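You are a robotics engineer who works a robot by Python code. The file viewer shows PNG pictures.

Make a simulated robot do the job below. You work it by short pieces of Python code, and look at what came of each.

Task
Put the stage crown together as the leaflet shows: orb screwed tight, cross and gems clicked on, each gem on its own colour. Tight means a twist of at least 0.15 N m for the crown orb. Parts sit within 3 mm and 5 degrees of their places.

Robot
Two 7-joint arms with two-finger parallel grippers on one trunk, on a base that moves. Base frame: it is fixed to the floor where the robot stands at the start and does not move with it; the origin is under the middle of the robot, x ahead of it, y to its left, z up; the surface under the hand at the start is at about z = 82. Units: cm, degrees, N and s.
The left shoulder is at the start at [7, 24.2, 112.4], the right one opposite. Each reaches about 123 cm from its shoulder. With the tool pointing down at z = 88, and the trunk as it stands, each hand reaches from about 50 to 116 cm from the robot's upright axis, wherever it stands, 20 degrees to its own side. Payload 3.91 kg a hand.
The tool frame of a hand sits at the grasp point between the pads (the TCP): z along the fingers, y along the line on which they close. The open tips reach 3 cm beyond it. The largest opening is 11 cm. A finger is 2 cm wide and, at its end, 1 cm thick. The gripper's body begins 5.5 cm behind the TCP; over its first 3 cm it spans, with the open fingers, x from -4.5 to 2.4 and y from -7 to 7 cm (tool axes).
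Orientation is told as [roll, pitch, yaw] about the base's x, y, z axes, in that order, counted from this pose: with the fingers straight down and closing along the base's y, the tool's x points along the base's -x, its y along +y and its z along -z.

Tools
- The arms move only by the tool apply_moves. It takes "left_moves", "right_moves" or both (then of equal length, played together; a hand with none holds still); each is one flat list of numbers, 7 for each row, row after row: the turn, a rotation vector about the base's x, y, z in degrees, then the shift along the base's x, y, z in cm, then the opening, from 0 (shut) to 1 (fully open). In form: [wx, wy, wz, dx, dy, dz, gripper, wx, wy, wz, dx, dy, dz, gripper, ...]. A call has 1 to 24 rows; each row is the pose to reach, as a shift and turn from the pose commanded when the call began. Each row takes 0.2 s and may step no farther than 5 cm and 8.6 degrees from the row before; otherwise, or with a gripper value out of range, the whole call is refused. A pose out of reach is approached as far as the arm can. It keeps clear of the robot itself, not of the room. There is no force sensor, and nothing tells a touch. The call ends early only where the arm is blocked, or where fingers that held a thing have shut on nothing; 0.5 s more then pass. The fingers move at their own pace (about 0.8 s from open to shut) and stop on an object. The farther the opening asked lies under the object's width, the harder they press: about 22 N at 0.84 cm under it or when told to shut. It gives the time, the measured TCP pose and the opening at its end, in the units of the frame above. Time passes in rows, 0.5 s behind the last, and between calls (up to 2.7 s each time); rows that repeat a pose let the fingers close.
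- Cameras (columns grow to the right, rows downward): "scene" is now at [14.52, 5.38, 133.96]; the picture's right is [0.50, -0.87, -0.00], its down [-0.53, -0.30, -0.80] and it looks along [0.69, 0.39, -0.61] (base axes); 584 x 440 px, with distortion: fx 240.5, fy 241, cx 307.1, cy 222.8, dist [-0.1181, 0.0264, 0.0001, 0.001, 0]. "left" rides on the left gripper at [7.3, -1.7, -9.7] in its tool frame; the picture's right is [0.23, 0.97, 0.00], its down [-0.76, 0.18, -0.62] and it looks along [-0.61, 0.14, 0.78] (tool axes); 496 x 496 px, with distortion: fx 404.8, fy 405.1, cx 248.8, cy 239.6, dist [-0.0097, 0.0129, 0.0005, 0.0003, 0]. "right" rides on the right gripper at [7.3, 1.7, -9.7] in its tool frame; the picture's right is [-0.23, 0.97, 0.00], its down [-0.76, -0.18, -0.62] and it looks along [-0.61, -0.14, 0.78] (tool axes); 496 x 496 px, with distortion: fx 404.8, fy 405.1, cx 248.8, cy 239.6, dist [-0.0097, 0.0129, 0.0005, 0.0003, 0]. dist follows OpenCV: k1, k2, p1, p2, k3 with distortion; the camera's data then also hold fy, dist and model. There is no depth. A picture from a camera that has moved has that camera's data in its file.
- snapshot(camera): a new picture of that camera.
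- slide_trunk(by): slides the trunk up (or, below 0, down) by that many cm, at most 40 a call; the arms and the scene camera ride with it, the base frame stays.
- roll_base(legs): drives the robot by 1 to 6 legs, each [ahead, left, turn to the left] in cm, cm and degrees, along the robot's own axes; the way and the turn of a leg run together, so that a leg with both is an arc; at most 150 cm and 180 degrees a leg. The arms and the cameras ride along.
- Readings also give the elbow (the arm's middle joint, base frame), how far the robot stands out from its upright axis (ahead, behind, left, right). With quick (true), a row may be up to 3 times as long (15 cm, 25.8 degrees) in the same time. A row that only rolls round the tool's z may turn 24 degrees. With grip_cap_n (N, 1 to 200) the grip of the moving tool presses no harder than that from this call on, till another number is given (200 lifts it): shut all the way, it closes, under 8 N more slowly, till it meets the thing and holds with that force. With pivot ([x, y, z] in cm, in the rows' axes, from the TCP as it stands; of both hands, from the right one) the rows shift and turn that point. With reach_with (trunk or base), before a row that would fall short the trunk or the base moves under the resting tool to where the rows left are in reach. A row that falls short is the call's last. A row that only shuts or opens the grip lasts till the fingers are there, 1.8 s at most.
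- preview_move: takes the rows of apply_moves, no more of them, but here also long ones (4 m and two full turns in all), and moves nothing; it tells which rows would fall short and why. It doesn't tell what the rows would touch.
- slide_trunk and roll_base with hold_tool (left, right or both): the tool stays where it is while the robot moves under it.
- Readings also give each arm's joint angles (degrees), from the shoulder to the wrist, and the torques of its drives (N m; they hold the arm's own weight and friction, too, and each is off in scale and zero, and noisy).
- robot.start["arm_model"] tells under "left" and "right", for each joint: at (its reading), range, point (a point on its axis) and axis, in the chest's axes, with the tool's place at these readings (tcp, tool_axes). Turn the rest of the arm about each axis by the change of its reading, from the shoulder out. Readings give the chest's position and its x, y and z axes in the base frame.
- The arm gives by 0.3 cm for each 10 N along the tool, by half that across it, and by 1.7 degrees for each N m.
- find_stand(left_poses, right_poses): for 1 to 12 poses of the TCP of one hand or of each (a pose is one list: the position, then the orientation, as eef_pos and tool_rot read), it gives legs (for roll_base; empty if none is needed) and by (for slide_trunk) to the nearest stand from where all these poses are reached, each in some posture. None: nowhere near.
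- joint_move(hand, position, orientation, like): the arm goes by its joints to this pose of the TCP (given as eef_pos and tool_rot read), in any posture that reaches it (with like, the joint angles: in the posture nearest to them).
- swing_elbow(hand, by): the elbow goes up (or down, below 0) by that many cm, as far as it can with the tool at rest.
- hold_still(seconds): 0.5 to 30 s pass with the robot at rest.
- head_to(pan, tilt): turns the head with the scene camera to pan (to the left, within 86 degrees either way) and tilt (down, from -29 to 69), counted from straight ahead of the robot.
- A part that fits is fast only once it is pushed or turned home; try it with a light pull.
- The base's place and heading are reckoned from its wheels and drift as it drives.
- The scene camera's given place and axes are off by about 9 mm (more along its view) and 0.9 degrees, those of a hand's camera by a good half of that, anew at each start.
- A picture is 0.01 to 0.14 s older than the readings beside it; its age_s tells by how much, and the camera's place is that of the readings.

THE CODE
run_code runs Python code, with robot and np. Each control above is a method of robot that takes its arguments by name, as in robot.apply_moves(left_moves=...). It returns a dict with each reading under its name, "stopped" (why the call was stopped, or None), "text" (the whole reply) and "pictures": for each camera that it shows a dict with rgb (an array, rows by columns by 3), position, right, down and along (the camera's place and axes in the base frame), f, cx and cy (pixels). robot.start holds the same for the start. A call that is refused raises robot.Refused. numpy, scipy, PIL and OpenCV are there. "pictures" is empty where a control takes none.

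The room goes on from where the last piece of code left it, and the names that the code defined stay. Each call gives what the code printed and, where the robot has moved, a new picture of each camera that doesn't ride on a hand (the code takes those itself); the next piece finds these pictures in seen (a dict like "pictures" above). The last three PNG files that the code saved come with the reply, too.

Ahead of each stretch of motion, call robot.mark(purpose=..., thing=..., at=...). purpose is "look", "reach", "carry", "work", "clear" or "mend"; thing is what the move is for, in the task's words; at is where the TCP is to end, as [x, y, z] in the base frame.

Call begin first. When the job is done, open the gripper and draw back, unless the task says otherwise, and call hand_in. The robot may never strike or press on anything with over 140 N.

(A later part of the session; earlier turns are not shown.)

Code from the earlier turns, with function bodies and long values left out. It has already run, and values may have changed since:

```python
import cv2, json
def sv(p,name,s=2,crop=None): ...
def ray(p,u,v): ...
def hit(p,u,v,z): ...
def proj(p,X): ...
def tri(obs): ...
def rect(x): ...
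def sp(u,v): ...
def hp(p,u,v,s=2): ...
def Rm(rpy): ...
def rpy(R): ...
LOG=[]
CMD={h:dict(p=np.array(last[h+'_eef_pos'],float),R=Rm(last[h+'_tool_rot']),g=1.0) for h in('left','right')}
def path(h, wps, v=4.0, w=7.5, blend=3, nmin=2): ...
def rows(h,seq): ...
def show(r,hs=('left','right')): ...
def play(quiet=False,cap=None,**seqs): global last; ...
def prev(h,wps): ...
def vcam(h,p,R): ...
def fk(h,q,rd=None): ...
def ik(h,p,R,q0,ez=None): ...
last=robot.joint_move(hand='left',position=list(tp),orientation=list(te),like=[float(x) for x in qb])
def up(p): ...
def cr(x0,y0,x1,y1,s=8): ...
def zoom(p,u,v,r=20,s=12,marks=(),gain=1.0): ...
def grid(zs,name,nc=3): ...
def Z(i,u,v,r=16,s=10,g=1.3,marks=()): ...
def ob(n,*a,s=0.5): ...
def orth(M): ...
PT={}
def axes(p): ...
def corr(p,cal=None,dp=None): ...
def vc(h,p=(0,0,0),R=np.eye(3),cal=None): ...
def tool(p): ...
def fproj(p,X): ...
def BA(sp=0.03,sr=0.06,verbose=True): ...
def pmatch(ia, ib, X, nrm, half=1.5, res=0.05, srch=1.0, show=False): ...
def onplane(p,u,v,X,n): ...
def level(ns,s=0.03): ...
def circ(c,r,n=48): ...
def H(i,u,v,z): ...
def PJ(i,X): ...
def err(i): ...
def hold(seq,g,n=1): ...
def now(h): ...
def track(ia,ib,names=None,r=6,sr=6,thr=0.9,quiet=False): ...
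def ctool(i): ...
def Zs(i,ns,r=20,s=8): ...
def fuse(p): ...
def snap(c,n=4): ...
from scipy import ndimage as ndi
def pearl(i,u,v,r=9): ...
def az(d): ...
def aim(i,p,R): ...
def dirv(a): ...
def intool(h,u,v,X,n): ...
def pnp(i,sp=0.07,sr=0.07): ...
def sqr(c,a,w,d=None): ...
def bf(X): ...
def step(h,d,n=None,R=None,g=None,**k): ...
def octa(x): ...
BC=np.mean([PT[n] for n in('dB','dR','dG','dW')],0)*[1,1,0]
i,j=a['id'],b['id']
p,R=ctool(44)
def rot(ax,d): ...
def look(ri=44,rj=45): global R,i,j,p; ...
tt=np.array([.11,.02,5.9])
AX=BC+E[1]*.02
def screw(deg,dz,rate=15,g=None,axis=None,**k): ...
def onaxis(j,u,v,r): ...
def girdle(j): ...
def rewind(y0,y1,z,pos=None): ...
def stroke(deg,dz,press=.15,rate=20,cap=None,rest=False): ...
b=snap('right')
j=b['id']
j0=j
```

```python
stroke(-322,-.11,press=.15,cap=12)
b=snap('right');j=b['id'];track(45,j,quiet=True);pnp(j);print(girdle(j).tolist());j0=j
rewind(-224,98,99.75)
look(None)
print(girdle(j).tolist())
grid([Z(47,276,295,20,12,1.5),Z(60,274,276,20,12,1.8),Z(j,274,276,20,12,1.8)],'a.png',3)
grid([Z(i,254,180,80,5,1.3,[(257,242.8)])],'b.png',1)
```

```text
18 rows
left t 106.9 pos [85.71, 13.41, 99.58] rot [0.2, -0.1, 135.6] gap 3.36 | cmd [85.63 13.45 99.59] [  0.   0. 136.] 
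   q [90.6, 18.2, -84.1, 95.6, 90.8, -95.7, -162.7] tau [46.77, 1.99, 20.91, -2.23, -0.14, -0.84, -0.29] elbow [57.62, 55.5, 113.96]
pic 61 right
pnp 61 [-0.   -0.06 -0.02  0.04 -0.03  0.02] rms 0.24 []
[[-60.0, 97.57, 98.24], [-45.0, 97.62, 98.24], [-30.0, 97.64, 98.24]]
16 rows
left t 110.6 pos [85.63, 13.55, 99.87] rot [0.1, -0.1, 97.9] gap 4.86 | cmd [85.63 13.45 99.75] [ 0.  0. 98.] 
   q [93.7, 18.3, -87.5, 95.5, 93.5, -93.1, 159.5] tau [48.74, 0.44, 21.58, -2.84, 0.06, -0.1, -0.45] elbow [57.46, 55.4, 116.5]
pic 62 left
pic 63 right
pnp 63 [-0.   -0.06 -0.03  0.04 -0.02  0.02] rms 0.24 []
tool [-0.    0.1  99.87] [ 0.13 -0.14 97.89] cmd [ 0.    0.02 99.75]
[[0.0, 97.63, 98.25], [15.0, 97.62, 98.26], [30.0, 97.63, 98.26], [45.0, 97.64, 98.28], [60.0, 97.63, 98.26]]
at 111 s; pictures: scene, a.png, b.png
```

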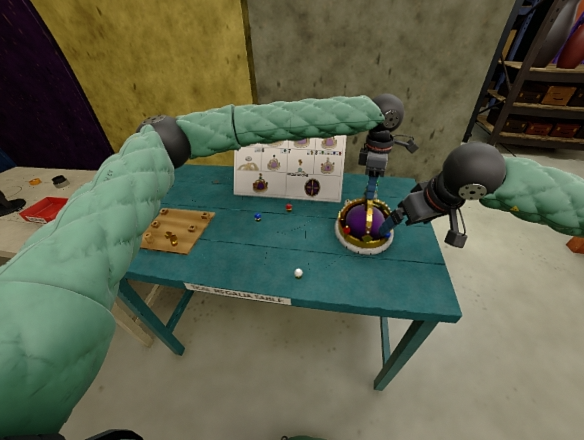

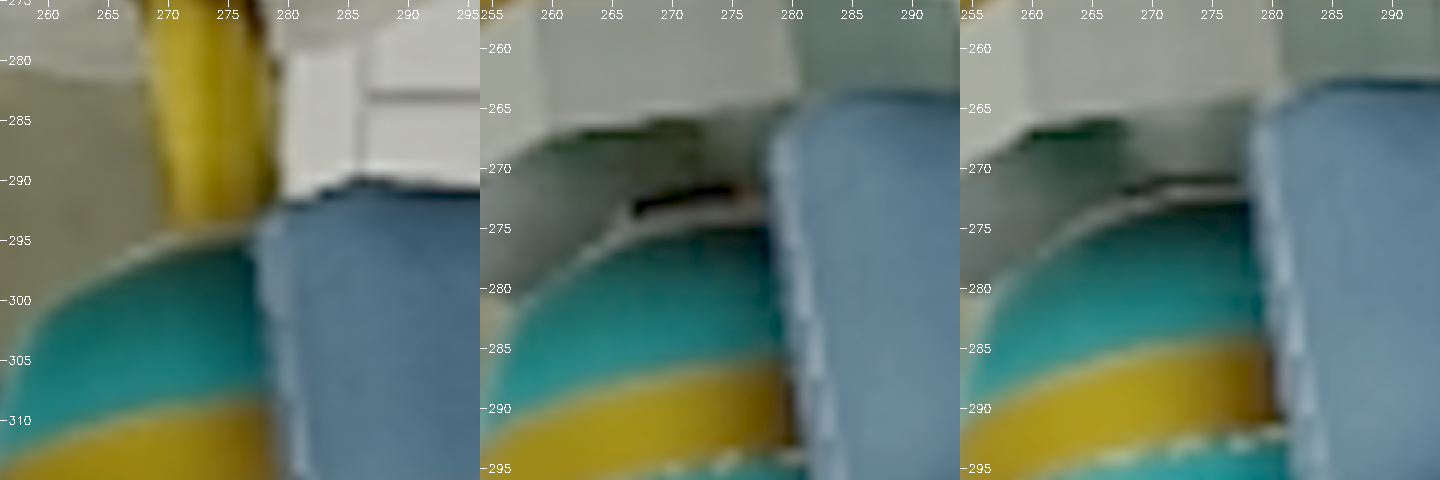

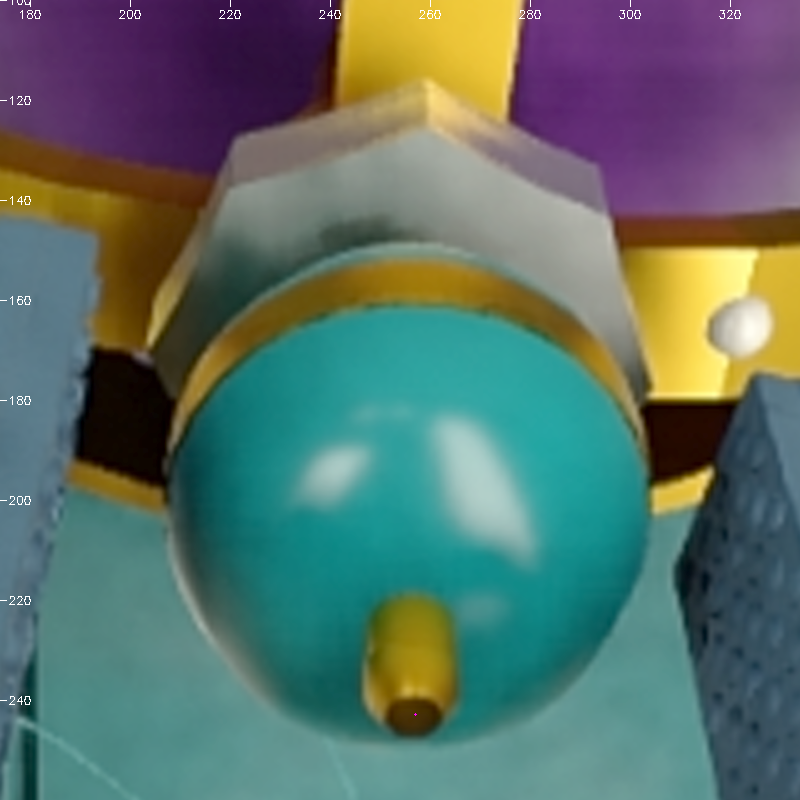

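```python
def wshift(j,ref=63):
    # sideways shift (px) of washer's front face and of the band's red post against the leaflet, in the right camera
    out=[]
    for (u,v,r) in[(252,263,5),(360,138,12),(204,122,12),(358,245,14)]:
        A=LOG[ref]['rgb'][v-r:v+r+1,u-r:u+r+1];B=LOG[j]['rgb'][v-r-8:v+r+9,u-r-8:u+r+9]
        c=cv2.matchTemplate(cv2.resize(B,None,fx=4,fy=4,interpolation=cv2.INTER_CUBIC),cv2.resize(A,None,fx=4,fy=4,interpolation=cv2.INTER_CUBIC),cv2.TM_CCOEFF_NORMED);y,x=np.unravel_index(c.argmax(),c.shape);out.append((x/4-8,y/4-8,round(float(c.max()),2)))
    return np.array(out)
def chk():
    global j
    b=snap('right');j=b['id'];track(45,j,quiet=True);pnp(j);print(wshift(j).tolist(),girdle(j)[:,1:].mean() if len(girdle(j)) else None);return Z(j,274,270,30,8,1.5)
stroke(-242,-.09,press=.25,cap=12);z1=chk()
grid([z1],'a.png',1)
```

```text
14 rows
left t 114.7 pos [85.63, 13.49, 99.44] rot [-0.1, -0.2, -144.1] gap 3.39 | cmd [85.63 13.45 99.41] [   0.    0. -144.] 
   q [90.6, 18.1, -84.9, 95.6, 90.8, -95.2, -82.4] tau [54.69, 1.45, 20.05, -1.13, 1.15, 0.49, -0.38] elbow [57.69, 55.36, 114.51]
pic 64 right
pnp 64 [ 0.03  0.05 -0.01 -0.02  0.    0.04] rms 0.23 []
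[[0.25, -2.25, 0.98], [0.5, -3.5, 0.99], [0.5, -3.75, 0.99], [0.25, -2.25, 0.93]] 97.93714285714286
at 115 s; pictures: scene, a.png
```

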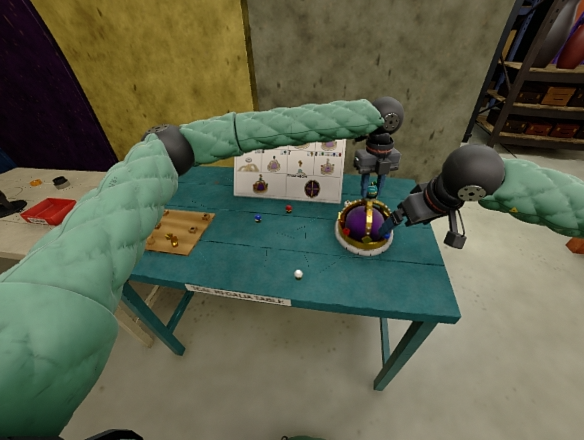

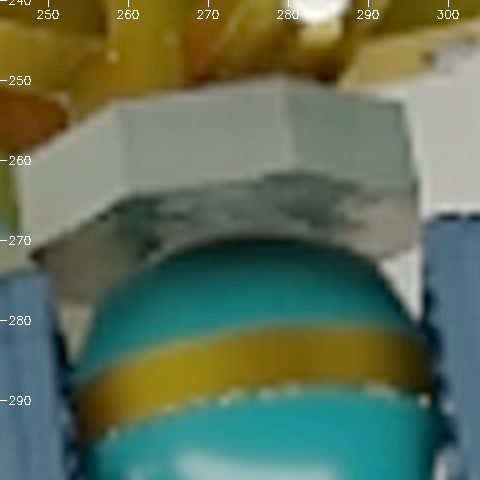

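```python
print(last['text'])
print({k:LOG[63]['rd'][k] for k in('chest position','chest axes','right_eef_pos','trunk travel left (down, up)')})
z1=chk();a=snap('left');i=a['id'];print(a['raw'][0],rpy(a['raw'][1]),LOG[j]['raw'][0],LOG[64]['raw'][0],LOG[63]['raw'][0])
grid([Z(63,274,270,30,8,1.5),z1,Z(i,254,180,80,3,1.3,[(257,242.8)])],'a.png',3);sv(a,'l.png');sv(LOG[j],'r.png')
```

```text
clock: 114.7
left_eef_pos: [85.63, 13.49, 99.44]
left_tool_rot: [-0.1, -0.2, -144.1]
left_finger_gap: 3.39
left_joint angles: [90.6, 18.1, -84.9, 95.6, 90.8, -95.2, -82.4]
left_joint torques: [54.69, 1.45, 20.05, -1.13, 1.15, 0.49, -0.38]
left_elbow: [57.69, 55.36, 114.51]
right_eef_pos: [71.47, 2.28, 101.25]
right_tool_rot: [0.0, -27.1, 42.0]
right_finger_gap: 10.99
right_joint angles: [80.9, 58.8, -72.6, 139.9, -108.1, 83.7, -126.3]
right_joint torques: [30.22, 7.08, 16.15, 0.18, 0.22, -0.54, -0.81]
right_elbow: [65.77, -52.68, 109.97]
left joints allow a turn about the tool's z of: [80.0, -250.0]
trunk travel left (down, up): [-57.6, 36.4]
robot x, y, heading: [10.69, 3.23, 16.0]
stands out: [84.0, 27.0, 44.8, 77.5]
chest position: [11.69, 3.06, 113.79]
chest axes: [[0.962, 0.2729, -0.0096], [-0.2729, 0.9621, 0.0028], [0.01, -0.0001, 0.9999]]
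head pan, tilt: [8.0, 39.9]
{'chest position': [11.81, 3.04, 112.81], 'chest axes': [[0.962, 0.2729, -0.0095], [-0.2729, 0.962, 0.0024], [0.0098, 0.0002, 1.0]], 'right_eef_pos': [71.4, 2.4, 101.1], 'trunk travel left (down, up)': [-57.6, 36.4]}
pic 65 right
pnp 65 [ 0.03  0.05 -0.01 -0.02  0.    0.04] rms 0.23 []
[[0.25, -2.25, 0.98], [0.5, -3.5, 0.99], [0.5, -3.75, 0.99], [0.25, -2.25, 0.93]] 97.93714285714286
pic 66 left
[85.66 13.4  99.43] [  -0.05   -0.21 -144.15] [ 71.46   2.3  101.13] [ 71.46   2.3  101.13] [ 71.42   2.31 101.13]
at 115 s; pictures: a.png, l.png, r.png
```

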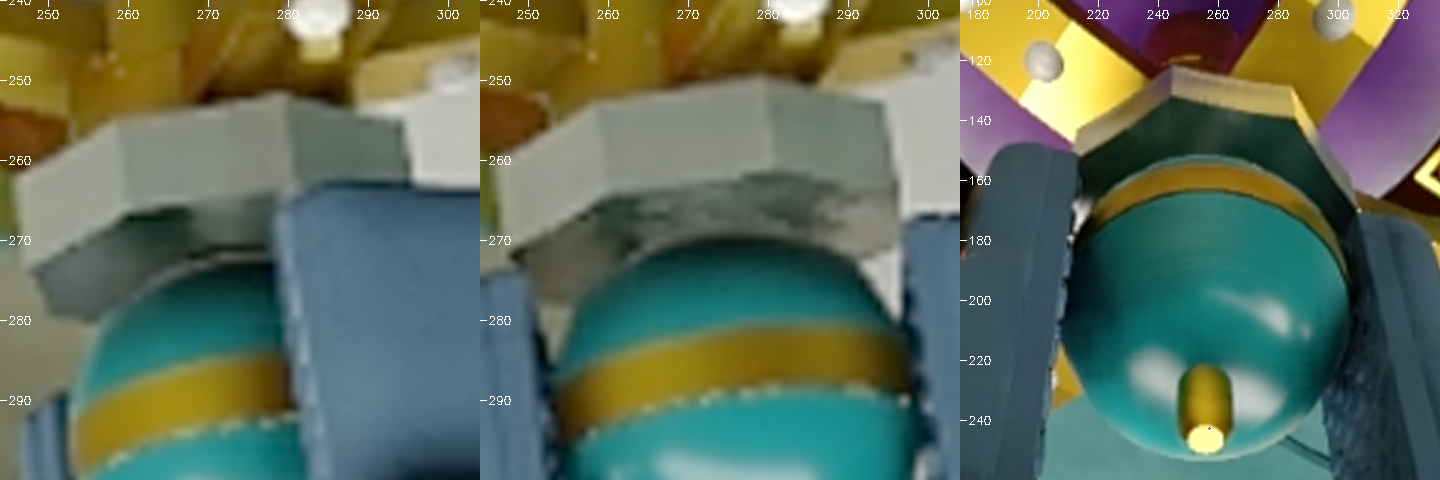

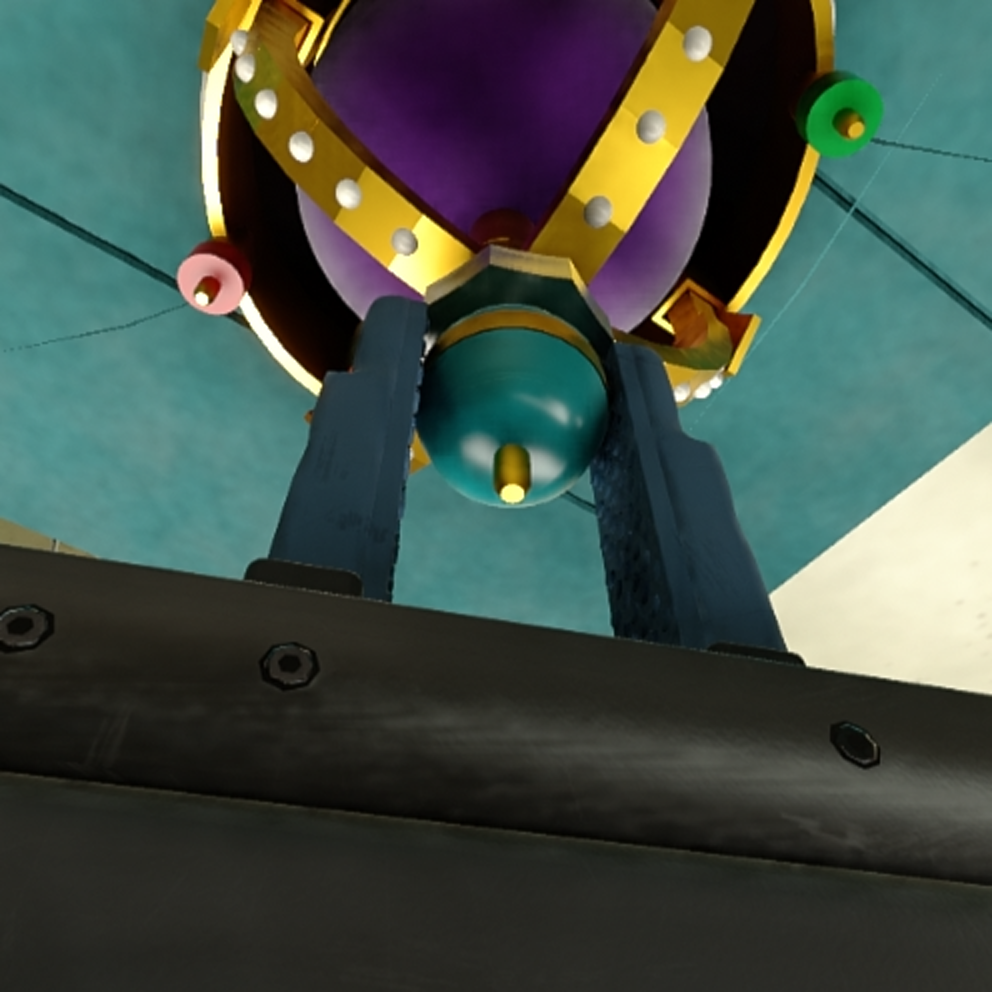

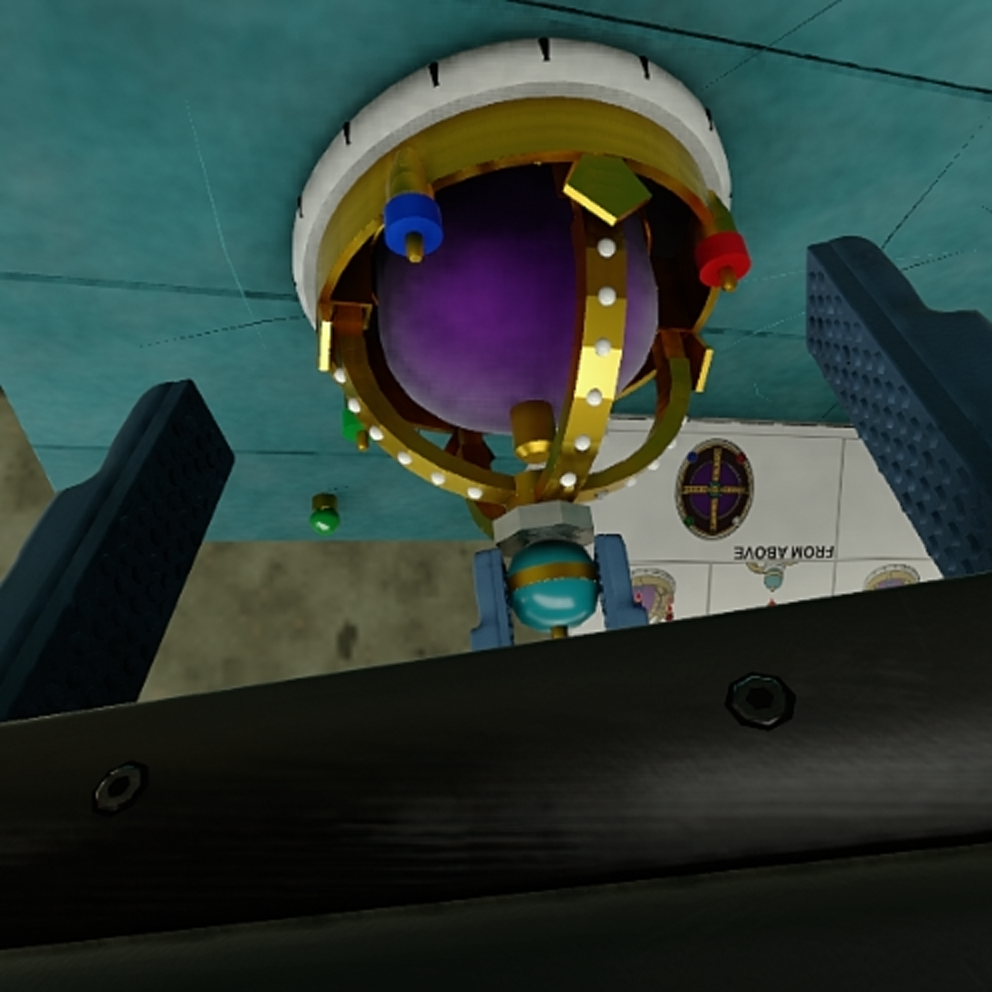

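```python
def sh(ref,j,box,m=8,vonly=None):
    u0,v0,u1,v1=box;k=8
    A=cv2.resize(LOG[ref]['rgb'][v0:v1,u0:u1],None,fx=k,fy=k,interpolation=cv2.INTER_CUBIC);B=cv2.resize(LOG[j]['rgb'][v0-m:v1+m,u0-m:u1+m],None,fx=k,fy=k,interpolation=cv2.INTER_CUBIC)
    c=cv2.matchTemplate(B,A,cv2.TM_CCOEFF_NORMED)
    if vonly is not None:x=int(round((vonly+m)*k));y=c[:,x].argmax()
    else:y,x=np.unravel_index(c.argmax(),c.shape)
    return np.array([x/k-m,y/k-m,c[y,x]])
def gap(k):
    w=sh(63,k,(244,250,276,264));g=sh(63,k,(260,281,277,298),vonly=w[0]);pl=sh(63,k,(280,236,291,247));kn=sh(63,k,(252,200,282,222));ps=sh(63,k,(231,242,243,254))
    print(k,'washer',w,'girdle-washer cm %.3f'%((g[1]-w[1])/12.9),'long pearl-knob',(pl-kn)[:2],'short pearl-knob',(ps-kn)[:2])
for k in(49,51,57,60,63,64):gap(k)
```

```text
49 washer [0.62 0.12 0.98] girdle-washer cm 0.475 long pearl-knob [0.5 0.5] short pearl-knob [-0.5   0.38]
51 washer [ 0.5  -0.12  0.98] girdle-washer cm 0.349 long pearl-knob [0.5  0.25] short pearl-knob [-0.25  0.25]
57 washer [ 0.75 -0.62  0.99] girdle-washer cm 0.242 long pearl-knob [ 0.25 -0.12] short pearl-knob [-0.25  0.12]
60 washer [-0.25  0.62  0.99] girdle-washer cm 0.107 long pearl-knob [0.38 0.38] short pearl-knob [0.25 0.  ]
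63 washer [0. 0. 1.] girdle-washer cm 0.000 long pearl-knob [0. 0.] short pearl-knob [0. 0.]
64 washer [ 0.12 -2.25  0.97] girdle-washer cm -0.078 long pearl-knob [-0.12  1.  ] short pearl-knob [-0.25  1.12]
at 115 s; pictures: none, as the robot has not moved
```

```python
screw(-76,-.17,13)
print(last['chest position'])
z1=chk();gap(j);a=snap('left');i=a['id']
grid([z1,Z(i,254,180,80,3,1.3,[(257,242.8)])],'a.png',2)
```

```text
6 rows
left t 116.4 pos [85.69, 13.46, 99.43] rot [0.0, -0.1, 140.0] gap 3.38 | cmd [85.63 13.45 99.24] [  0.   0. 140.] 
   q [90.0, 18.1, -84.5, 95.5, 90.1, -95.3, -158.5] tau [42.6, 0.29, 18.01, -0.95, -0.4, -0.1, -0.19] elbow [58.05, 55.46, 114.48]
[11.71, 3.02, 113.97]
pic 67 right
pnp 67 [-0.03 -0.06 -0.    0.05 -0.   -0.01] rms 0.23 []
[[1.5, -1.5, 0.89], [0.0, 0.25, 1.0], [0.0, 0.0, 0.99], [0.0, 0.0, 0.99]] 97.83
67 washer [-0.25 -0.12  0.9 ] girdle-washer cm -0.610 long pearl-knob [-0.25  0.12] short pearl-knob [-0.5   0.12]
pic 68 left
at 116 s; pictures: scene, a.png
```

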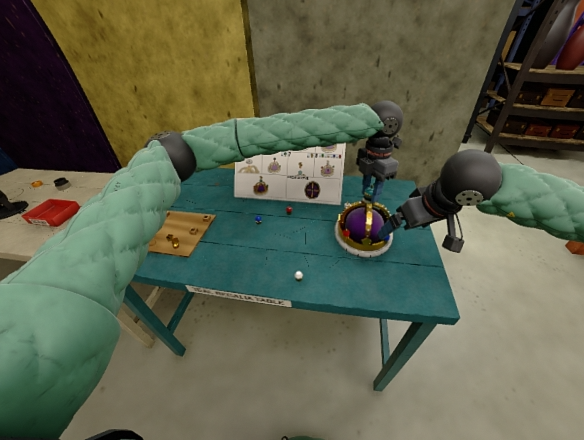

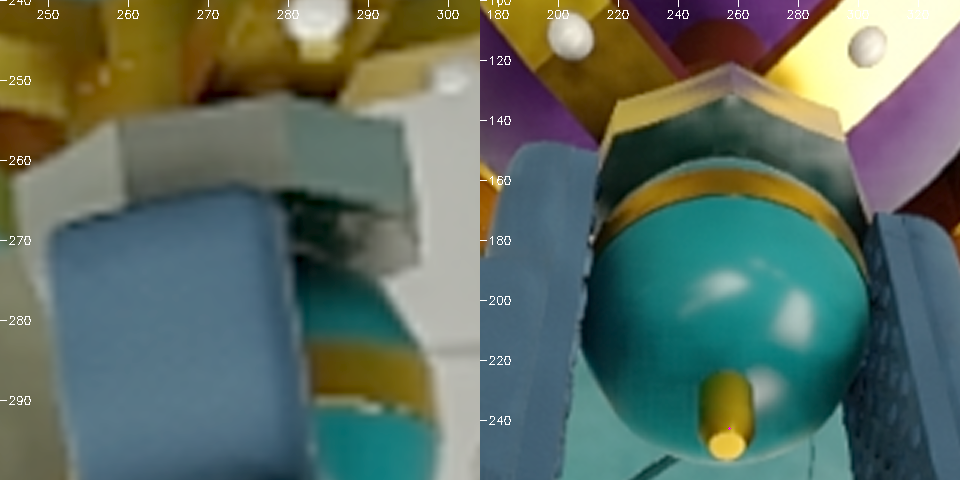

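```python
rewind(-220,98,99.6)
z0=chk();gap(j);a=snap('left');i0=a['id']
stroke(-62,-.03,press=.18,rate=13,cap=12);print(last['chest position'])
z1=chk();gap(j);a=snap('left');i=a['id']
grid([z0,z1,Z(i0,254,180,80,3,1.3,[(257,242.8)]),Z(i,254,180,80,3,1.3,[(257,242.8)])],'a.png',2)
```

```text
16 rows
left t 120.1 pos [85.62, 13.46, 99.58] rot [0.2, -0.1, 98.3] gap 4.86 | cmd [85.63 13.45 99.6 ] [ 0.  0. 98.] 
   q [91.2, 18.3, -86.1, 95.6, 91.3, -94.1, 159.8] tau [48.11, 0.2, 21.16, -1.49, -0.01, -0.14, -0.52] elbow [57.69, 55.47, 115.4]
pic 69 right
pnp 69 [ 0.02 -0.09 -0.01  0.09  0.01  0.  ] rms 0.23 []
[[0.5, 1.5, 0.99], [0.0, 1.75, 0.99], [0.0, 1.75, 0.99], [0.0, 1.0, 0.94]] 97.845
69 washer [0.   1.75 0.99] girdle-washer cm -0.116 long pearl-knob [ 0.12 -0.25] short pearl-knob [ 0.   -0.12]
pic 70 left
6 rows
left t 122.6 pos [85.74, 13.44, 99.64] rot [-0.2, 0.0, 36.1] gap 3.38 | cmd [85.63 13.45 99.39] [ 0.  0. 36.] 
   q [90.6, 18.2, -85.1, 95.6, 90.5, -94.7, 97.7] tau [44.35, -0.46, 19.37, -1.05, -0.28, 0.3, -0.41] elbow [57.4, 55.39, 115.05]
[11.74, 3.14, 114.08]
pic 71 right
pnp 71 [ 0.02 -0.03 -0.03  0.03  0.02  0.01] rms 0.24 []
[[0.5, 0.0, 0.99], [0.25, 0.0, 0.99], [0.0, 0.0, 0.99], [0.0, 0.0, 0.97]] 97.81071428571428
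71 washer [0.12 0.25 0.99] girdle-washer cm -0.136 long pearl-knob [0.12 0.38] short pearl-knob [0.12 0.25]
pic 72 left
at 123 s; pictures: scene, a.png
```

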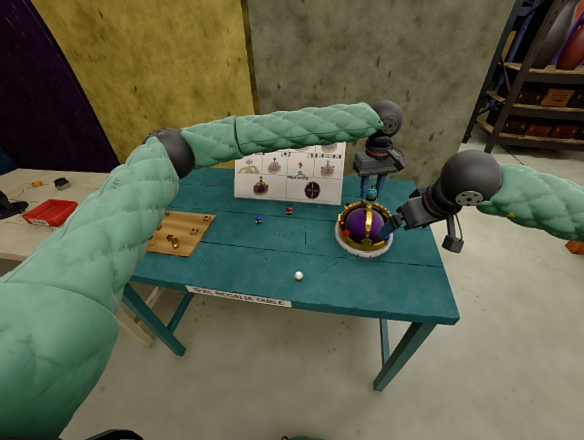

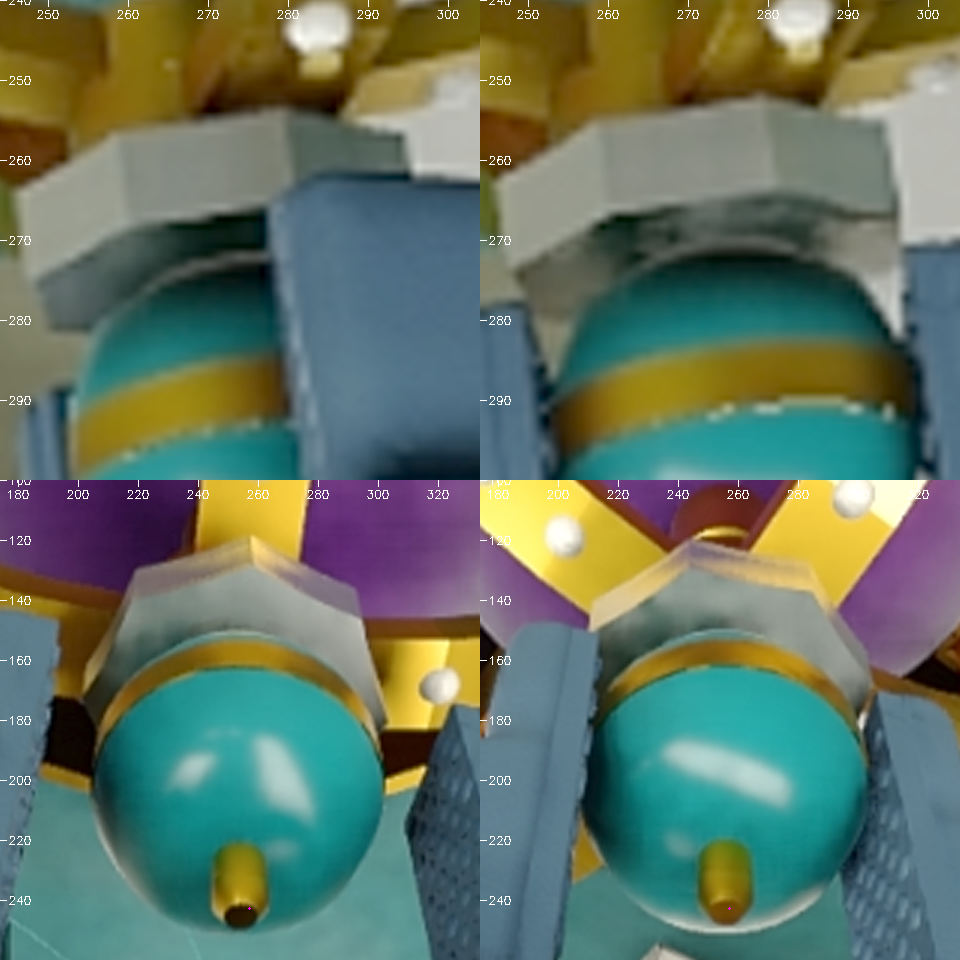

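```python
def pinpos(i):
    a=LOG[i]['rgb'][212:262,238:276].astype(float);m=a[...,0]>a[...,2]+10;l,n=ndi.label(m);k=np.argmax(ndi.sum(m,l,range(1,n+1)))+1;return np.array(ndi.center_of_mass(l==k))[::-1]+[238,212]
def girdv(i):
    a=LOG[i]['rgb'][150:178,250:262].astype(float).mean(1);d=a[:,1]-a[:,0];k=np.where(d<20)[0].max();return 150+k+(20-d[k])/(d[k+1]-d[k])
print(pinpos(72),girdv(72));g0=girdv(72);zs=[]
for k in range(4):
    r=screw(-64,-.025,13);z=chk();a=snap('left');i=a['id'];print(pinpos(i),girdv(i),last['chest position']);zs.append(z)
    w=wshift(j)
    if abs(girdv(i)-g0)>1 or r['left_joint torques'][6]<-.68 or abs(w[1,0]-w[3,0])>1.5 or abs(w[2,0]-w[3,0])>1.5:print('STOP');break
grid(zs,'a.png',2)
```

```text
[255.59 234.54] 161.38378378378377
5 rows
left t 123.9 pos [85.71, 13.41, 99.61] rot [-0.1, -0.2, -28.1] gap 3.38 | cmd [85.63 13.45 99.36] [  0.   0. -28.] 
   q [89.8, 18.2, -84.5, 95.7, 89.8, -95.0, 33.5] tau [43.64, 0.82, 17.71, -1.6, -0.14, -0.03, -0.52] elbow [57.49, 55.49, 114.7]
pic 73 right
pnp 73 [ 0.01 -0.03 -0.04  0.04  0.02  0.  ] rms 0.25 []
[[1.0, -0.25, 0.98], [0.25, 0.25, 0.99], [0.25, 0.25, 0.99], [0.0, 0.25, 0.94]] 97.77375
pic 74 left
[255.52 235.04] 161.83772819472617 [11.71, 3.15, 114.39]
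5 rows
left t 125.3 pos [85.73, 13.48, 99.6] rot [-0.1, -0.1, -91.7] gap 3.37 | cmd [85.63 13.45 99.34] [  0.   0. -92.] 
   q [90.1, 18.2, -84.8, 95.7, 90.2, -94.8, -30.1] tau [46.19, 0.27, 18.88, 0.1, -0.09, 0.01, -0.78] elbow [57.71, 55.33, 114.63]
pic 75 right
pnp 75 [ 0.03 -0.   -0.03  0.02  0.01  0.01] rms 0.24 []
[[0.25, -0.5, 0.99], [0.0, -0.25, 0.99], [0.0, -0.25, 0.98], [0.0, 0.0, 0.98]] 97.756
pic 76 left
[256.17 236.74] 164.13196480938416 [11.87, 2.96, 114.27]
STOP
at 125 s; pictures: scene, a.png
```

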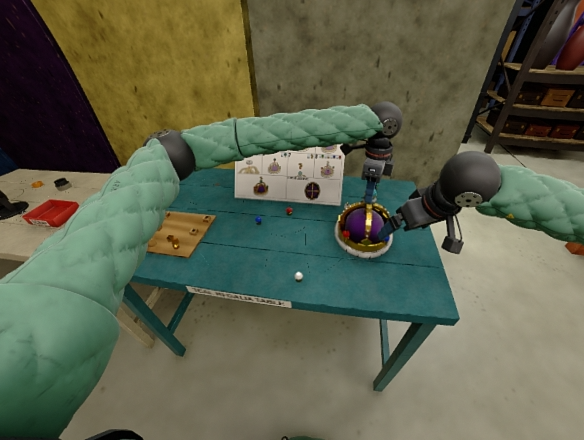

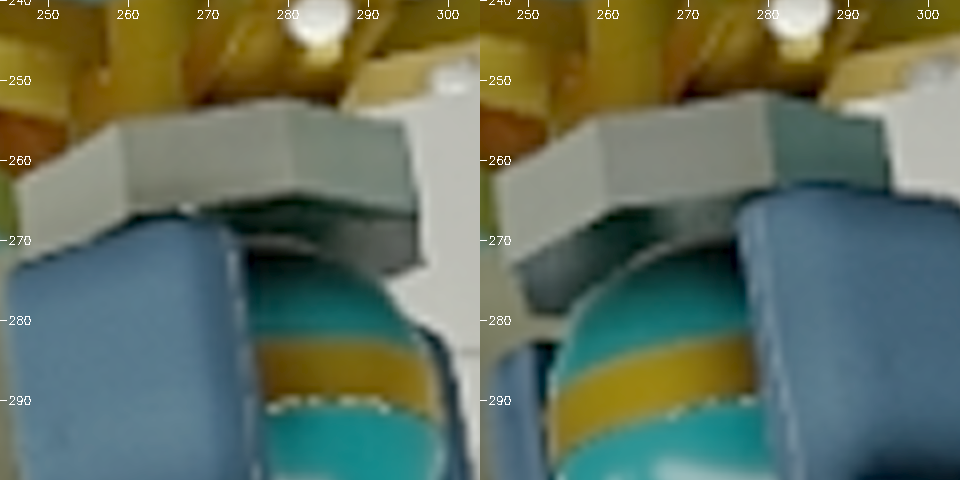

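```python
base=[LOG[k]['rd']['left_joint torques'][6] for k in range(len(LOG)) if LOG[k]['cam']=='left' and k<75];print(np.mean(base),np.std(base),len(base))
T=[]
for k in range(3):
    r=screw(-6,-.025,3);T.append(r['left_joint torques'][6])
z=chk();gap(j);a=snap('left');i=a['id'];print(pinpos(i),girdv(i),np.array(T)-np.mean(base))
grid([z,Z(i,254,180,80,3,1.3,[(257,242.8)])],'a.png',2)
```

```text
-0.42 0.11801600644733652 36
2 rows
left t 126.2 pos [85.69, 13.44, 99.58] rot [0.0, -0.1, -97.8] gap 3.36 | cmd [85.63 13.45 99.31] [  0.   0. -98.] 
   q [90.0, 18.2, -84.7, 95.8, 90.1, -95.0, -36.0] tau [46.11, -1.08, 20.16, -0.15, -0.08, -0.14, -0.55] elbow [57.66, 55.43, 114.66]
2 rows
left t 126.9 pos [85.72, 13.46, 99.55] rot [0.0, 0.1, -103.7] gap 3.4 | cmd [85.63 13.45 99.29] [   0.    0. -104.] 
   q [89.8, 18.2, -84.6, 95.7, 90.0, -95.1, -42.1] tau [44.98, 0.29, 20.31, -0.82, -0.14, 0.1, -0.35] elbow [57.81, 55.45, 114.57]
2 rows
left t 127.7 pos [85.62, 13.4, 99.38] rot [-0.1, 0.0, -110.1] gap 3.4 | cmd [85.63 13.45 99.26] [   0.    0. -110.] 
   q [89.7, 18.2, -84.5, 95.7, 89.9, -95.3, -48.3] tau [46.47, 1.49, 20.56, 0.21, -0.01, 0.0, -0.6] elbow [57.88, 55.43, 114.22]
pic 77 right
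pnp 77 [ 0.01 -0.02 -0.02  0.03  0.02  0.01] rms 0.23 []
[[0.5, -0.5, 0.99], [0.25, 0.0, 0.99], [0.25, 0.0, 0.99], [0.25, 0.0, 0.96]] 97.72916666666667
77 washer [ 0.12 -0.38  0.98] girdle-washer cm -0.165 long pearl-knob [ 0.12 -0.38] short pearl-knob [-0.12 -0.12]
pic 78 left
[255.72 240.25] 167.16608996539793 [-0.13  0.07 -0.18]
at 128 s; pictures: scene, a.png
```

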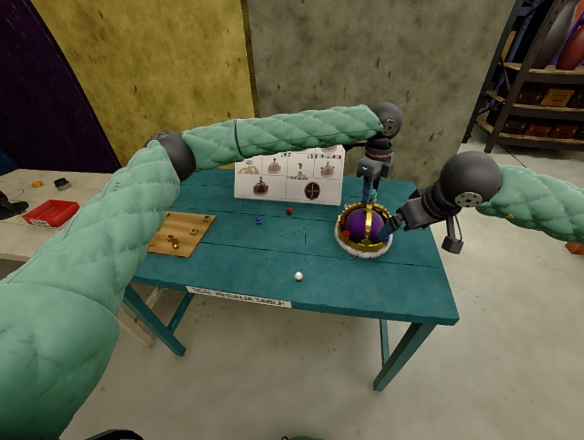

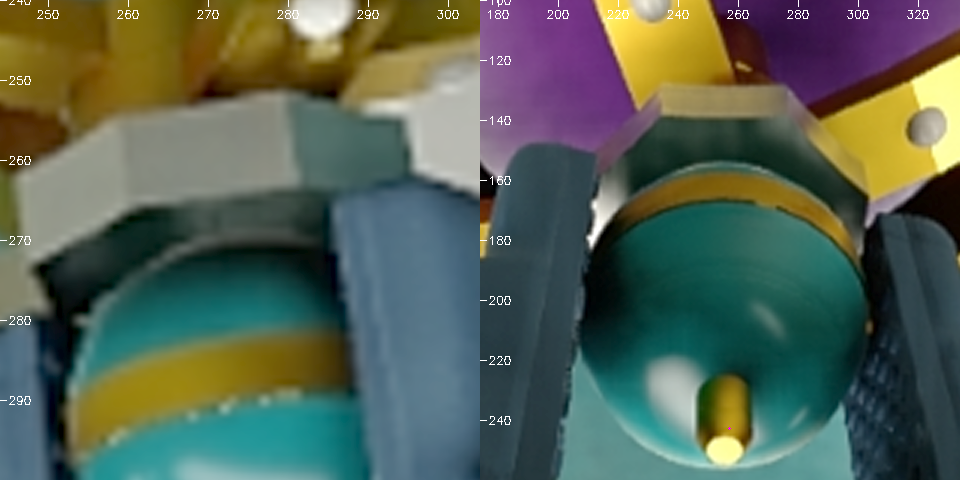

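```python
T2=[];Y2=[]
for k in range(4):
    r=screw(-4,0,2,cap=19);T2.append(r['left_joint torques'][6]+.42);Y2.append(r['left_tool_rot'][2]-rpy(CMD['left']['R'])[2])
    b=snap('right',2);w=wshift(b['id']);print(w.tolist())
    if abs(w[1,0]-w[3,0])>1.5 or abs(w[2,0]-w[3,0])>1.5:print('band turns');break
z=chk();gap(j);a=snap('left');i=a['id'];print(pinpos(i),girdv(i),np.array(T2),np.array(Y2))
grid([z,Z(i,254,180,80,3,1.3,[(257,242.8)])],'a.png',2)
```

```text
2 rows
left t 128.4 pos [85.64, 13.4, 99.36] rot [-0.2, 0.1, -113.6] gap 3.37 | cmd [85.63 13.45 99.26] [   0.    0. -114.] 
   q [89.7, 18.1, -84.5, 95.6, 89.8, -95.4, -52.0] tau [47.74, -0.42, 20.72, -1.42, -0.1, -0.05, -0.15] elbow [57.88, 55.43, 114.22]
pic 79 right
[[0.25, -0.5, 0.99], [0.25, 0.0, 0.99], [0.0, 0.0, 0.99], [0.0, 0.0, 0.99]]
2 rows
left t 129.1 pos [85.65, 13.4, 99.34] rot [-0.1, -0.2, -117.6] gap 3.32 | cmd [85.63 13.45 99.26] [   0.    0. -118.] 
   q [89.5, 18.2, -84.3, 95.7, 89.8, -95.2, -56.0] tau [47.77, 0.9, 20.51, -0.11, 0.02, 0.04, -0.66] elbow [57.96, 55.79, 114.45]
pic 80 right
[[0.0, -0.25, 0.99], [0.25, 0.0, 0.99], [0.5, 0.0, 0.99], [0.0, 0.0, 0.98]]
2 rows
left t 129.7 pos [85.67, 13.43, 99.34] rot [0.1, -0.2, -121.3] gap 3.35 | cmd [85.63 13.45 99.26] [   0.    0. -122.] 
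   q [89.4, 18.2, -84.2, 95.7, 89.8, -95.3, -59.7] tau [48.01, -0.54, 21.36, -1.71, 0.04, -0.29, -0.57] elbow [57.74, 55.38, 113.98]
pic 81 right
[[0.25, -0.25, 0.99], [0.25, 0.0, 0.99], [0.5, 0.0, 0.99], [0.25, 0.0, 0.96]]
2 rows
left t 130.3 pos [85.64, 13.4, 99.33] rot [-0.1, -0.2, -125.3] gap 3.34 | cmd [85.63 13.45 99.26] [   0.    0. -126.] 
   q [90.1, 18.2, -85.0, 95.7, 90.2, -94.7, -63.7] tau [47.44, -0.54, 20.32, -0.14, -0.06, 0.16, -0.66] elbow [57.35, 55.53, 114.88]
pic 82 right
[[0.0, -0.5, 0.99], [0.0, 0.0, 1.0], [0.0, -0.25, 0.99], [0.0, 0.0, 0.99]]
pic 83 right
pnp 83 [ 0.02 -0.02 -0.03  0.05  0.02 -0.  ] rms 0.25 []
[[0.0, -0.5, 0.99], [0.0, 0.0, 1.0], [0.0, -0.25, 0.99], [0.0, 0.0, 0.99]] 97.735
83 washer [-0.25 -0.38  0.97] girdle-washer cm -0.174 long pearl-knob [ 0.   -0.25] short pearl-knob [-0.25 -0.12]
pic 84 left
[255.52 241.21] 168.1030534351145 [ 0.27 -0.24 -0.15 -0.24] [0.4 0.4 0.7 0.7]
at 130 s; pictures: scene, a.png
```

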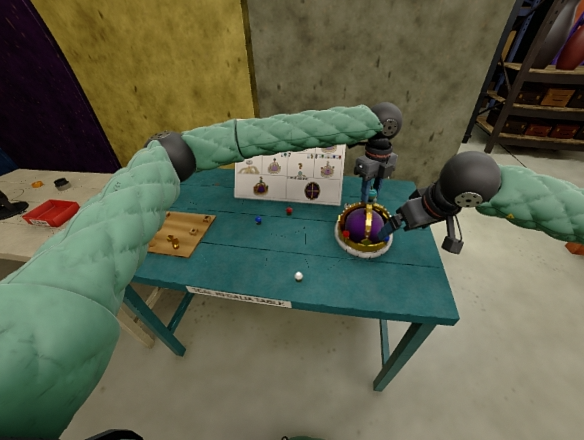

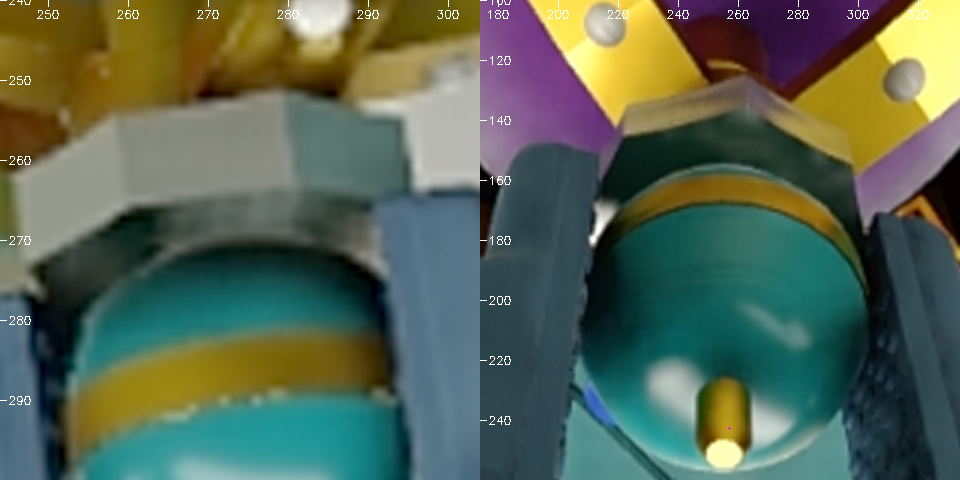

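```python
c=CMD['left']['p']
robot.mark(purpose='clear',thing='orb',at=list(c+[0,0,6]))
play(left=[(c+[0,0,.1],CMD['left']['R'],0.46)],quiet=True,cap=200)
XC=np.mean([PT[n] for n in('x1','x2','x3','x4')],0);print(XC,az(PT['x2']+PT['x4']-PT['x1']-PT['x3']))
g=XC*[1,1,0]+[0,0,87.9]
robot.mark(purpose='reach',thing='cross',at=list(g))
sq=path('left',[(c+[0,0,7],None,None),((76,30,106),Rm((0,0,-108)),None),(g+[0,0,9],Rm((0,0,-75.2)),.26),(g+[0,0,1.2],None,None),(g,None,None)],v=[2.5,4.6,4.6,2.5,1])
play(left=sq)
a=snap('left');b=snap('right');i,j=a['id'],b['id'];print(ctool(i)[0],rpy(ctool(i)[1]));sv(a,'l.png');sv(b,'r.png')
```

```text
[55.94 65.8  87.79] 104.81481599000354
24 rows
left t 136.7 pos [55.86, 65.75, 87.8] rot [-0.1, 0.1, -75.4] gap 2.84 | cmd [55.94 65.8  87.9 ] [  0.    0.  -75.2] 
   q [79.2, 80.4, -86.4, 120.2, 84.6, -84.7, -51.1] tau [23.67, 7.35, 20.38, -0.29, -0.12, -0.25, -0.28] elbow [8.75, 82.25, 112.22]
pic 85 left
pic 86 right
[55.95 65.75 87.76] [ -0.09   0.06 -75.42]
at 137 s; pictures: scene, l.png, r.png
```

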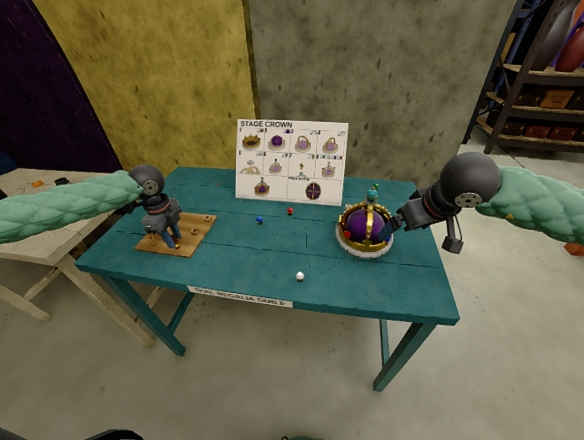

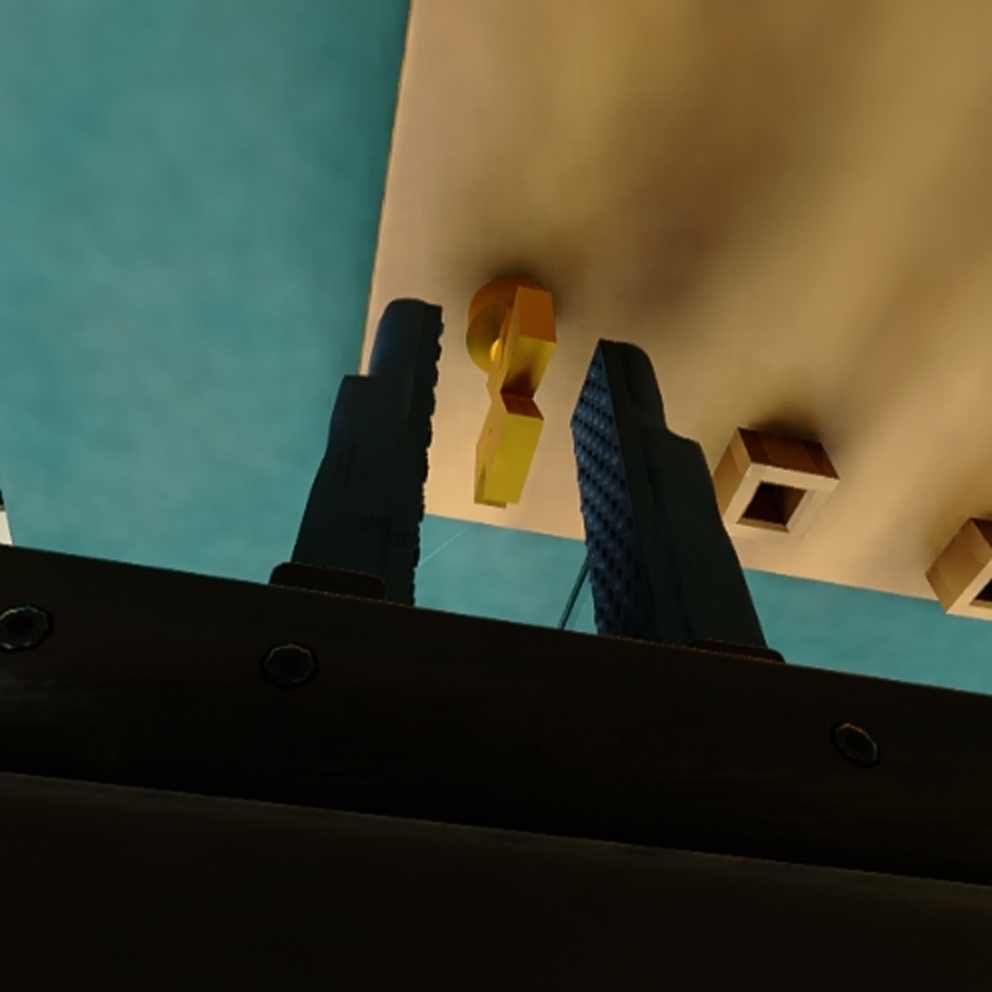

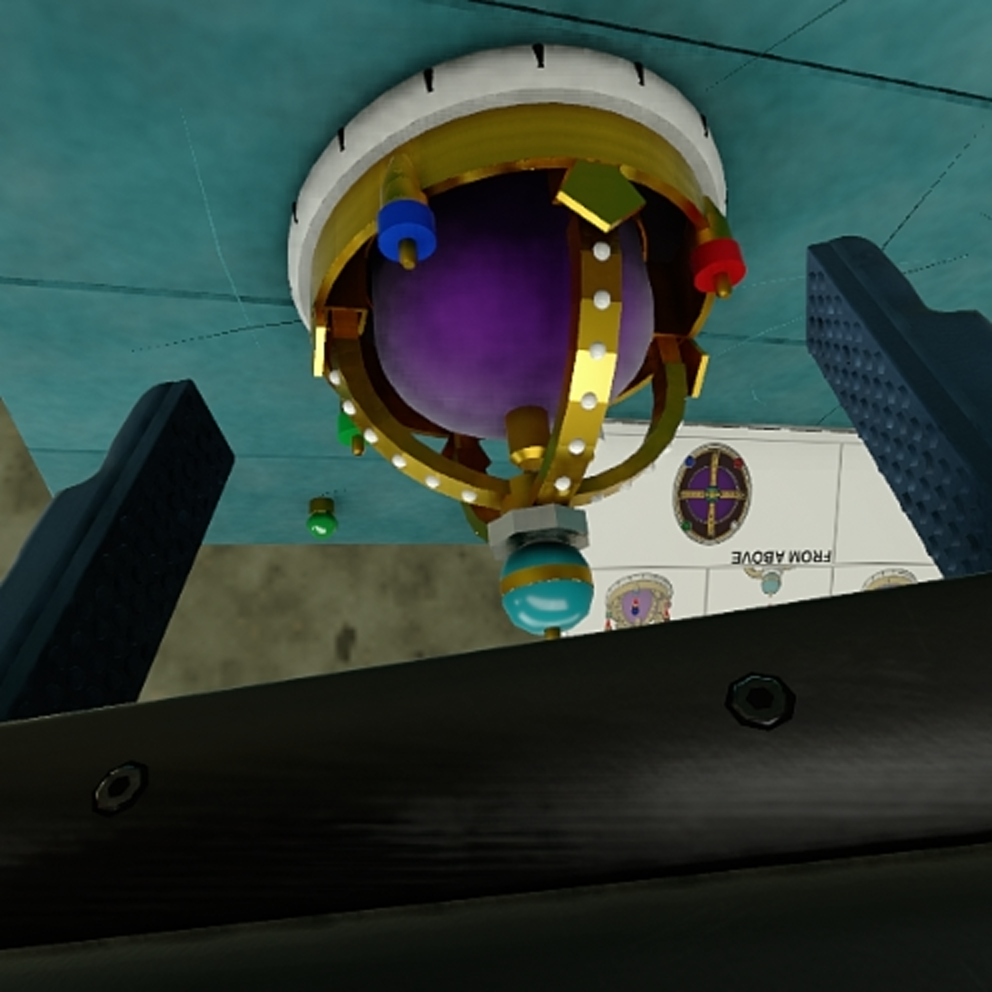

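```python
n_=dirv(14.8)
for u,v in[(57.4,73.4),(96.4,81.4),(29.4,74.6),(10.8,88),(110.6,91.6),(99,105.6)]:print(onplane(corr(41),u,v,XC-n_*.3,n_)-XC*[1,1,0])
track(26,86,quiet=True);pnp(86);print('orb pin from right',bf(onplane(corr(86),276.3,317.5,BC,dirv(36))),girdle(86)[:,1:].mean())
p84,R84=ctool(84);print('pin from left',bf(H(84,255.6,251.3,100.25)))
play(left=hold(now('left'),0)[1:])
a=snap('left');i=a['id'];p,R=ctool(i);print(p,rpy(R))
grid([Z(i,255,195,70,6,1.5,PJ(i,np.r_[circ(XC*[1,1,0]+[0,0,82.75],.9),[PT[n] for n in('x1','x2','x3','x4')]]))],'a.png',1)
```

```text
[-0.07 -0.91 84.29]
[-0.52  0.8  84.25]
[ 0.16 -1.79 85.13]
[ 0.16 -1.79 86.93]
[-0.75  1.66 85.11]
[-0.74  1.64 86.88]
pnp 86 [ 0.05 -0.05 -0.01 -0.   -0.    0.04] rms 0.16 []
orb pin from right [ 0.   -0.01 99.63] 97.75055555555555
pin from left [  0.01   0.   100.25]
1 rows
left t 137.5 pos [55.88, 65.73, 87.82] rot [-0.2, 0.0, -75.4] gap 0.57 | cmd [55.94 65.8  87.9 ] [  0.    0.  -75.2] 
   q [79.2, 80.3, -86.4, 120.1, 84.7, -84.7, -51.1] tau [22.41, 7.11, 21.07, 0.33, -0.05, 0.01, -0.38] elbow [8.75, 82.25, 112.22]
pic 87 left
[55.97 65.73 87.78] [ -0.17  -0.02 -75.42]
at 138 s; pictures: scene, a.png
```

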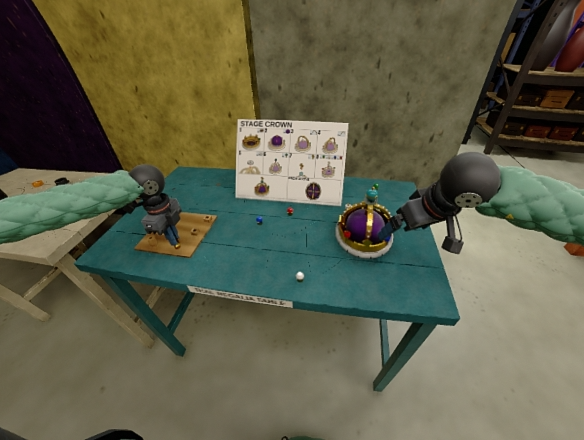

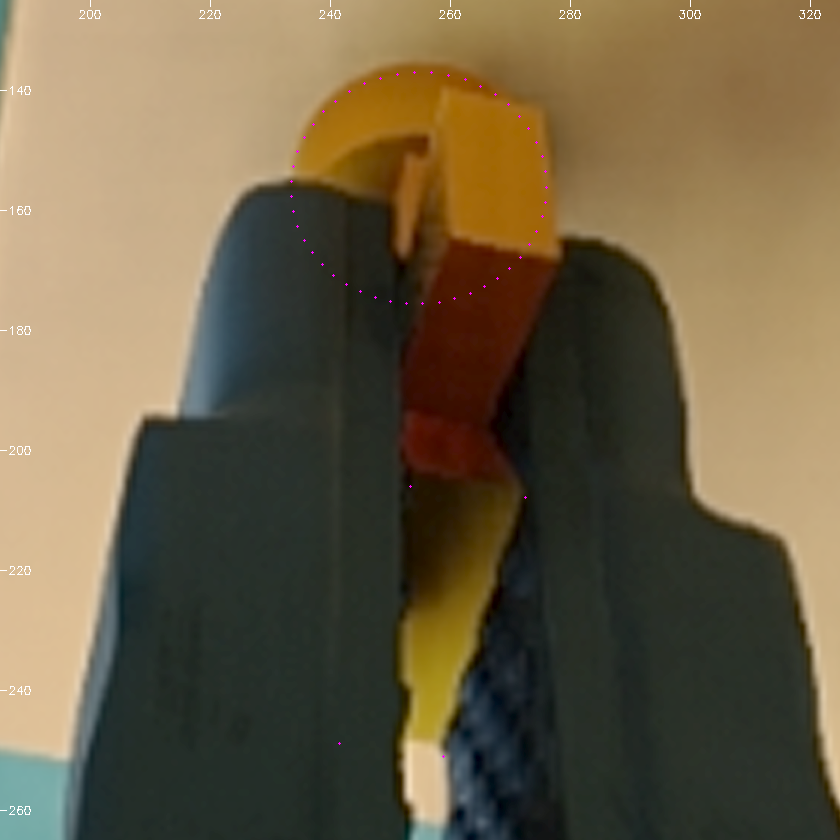

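```python
ct=R.T@(XC*[1,1,0]+[0,0,82.75]-p)+[.055,0,0];print(ct)
Rt=Rm((0,0,-75.45));t=BC+[0,0,101.2]-Rt@ct
c=CMD['left']['p']
robot.mark(purpose='carry',thing='cross',at=list(t-[0,0,1.8]))
sq=path('left',[(c+[0,0,4],None,None),((66,48,103),None,None),(t+[0,0,4],Rt,None),(t+[0,0,1],None,None),(t,None,None)],v=[2.5,4.5,4.6,2,.8])
play(left=sq)
look(None);print('foot',bf(p+R@ct));sv(LOG[i],'l.png');sv(LOG[j],'r.png')
```

```text
[0.13 0.01 5.03]
22 rows
left t 142.9 pos [85.61, 13.43, 106.15] rot [-0.2, 0.1, -75.4] gap 0.57 | cmd [ 85.66  13.3  106.23] [  0.     0.   -75.45] 
   q [94.0, 17.7, -82.6, 94.6, 94.1, -98.2, -13.8] tau [48.28, -0.24, 22.18, -1.55, 0.16, -0.11, -0.4] elbow [57.71, 54.89, 118.53]
pic 88 left
pic 89 right
pnp 89 [ 0.01 -0.03  0.01  0.04 -0.05  0.02] rms 0.26 []
tool [  0.06  -0.02 106.18] [ -0.18   0.07 -75.45] cmd [ -0.01  -0.13 106.23]
foot [  0.05   0.12 101.15]
at 143 s; pictures: scene, l.png, r.png
```

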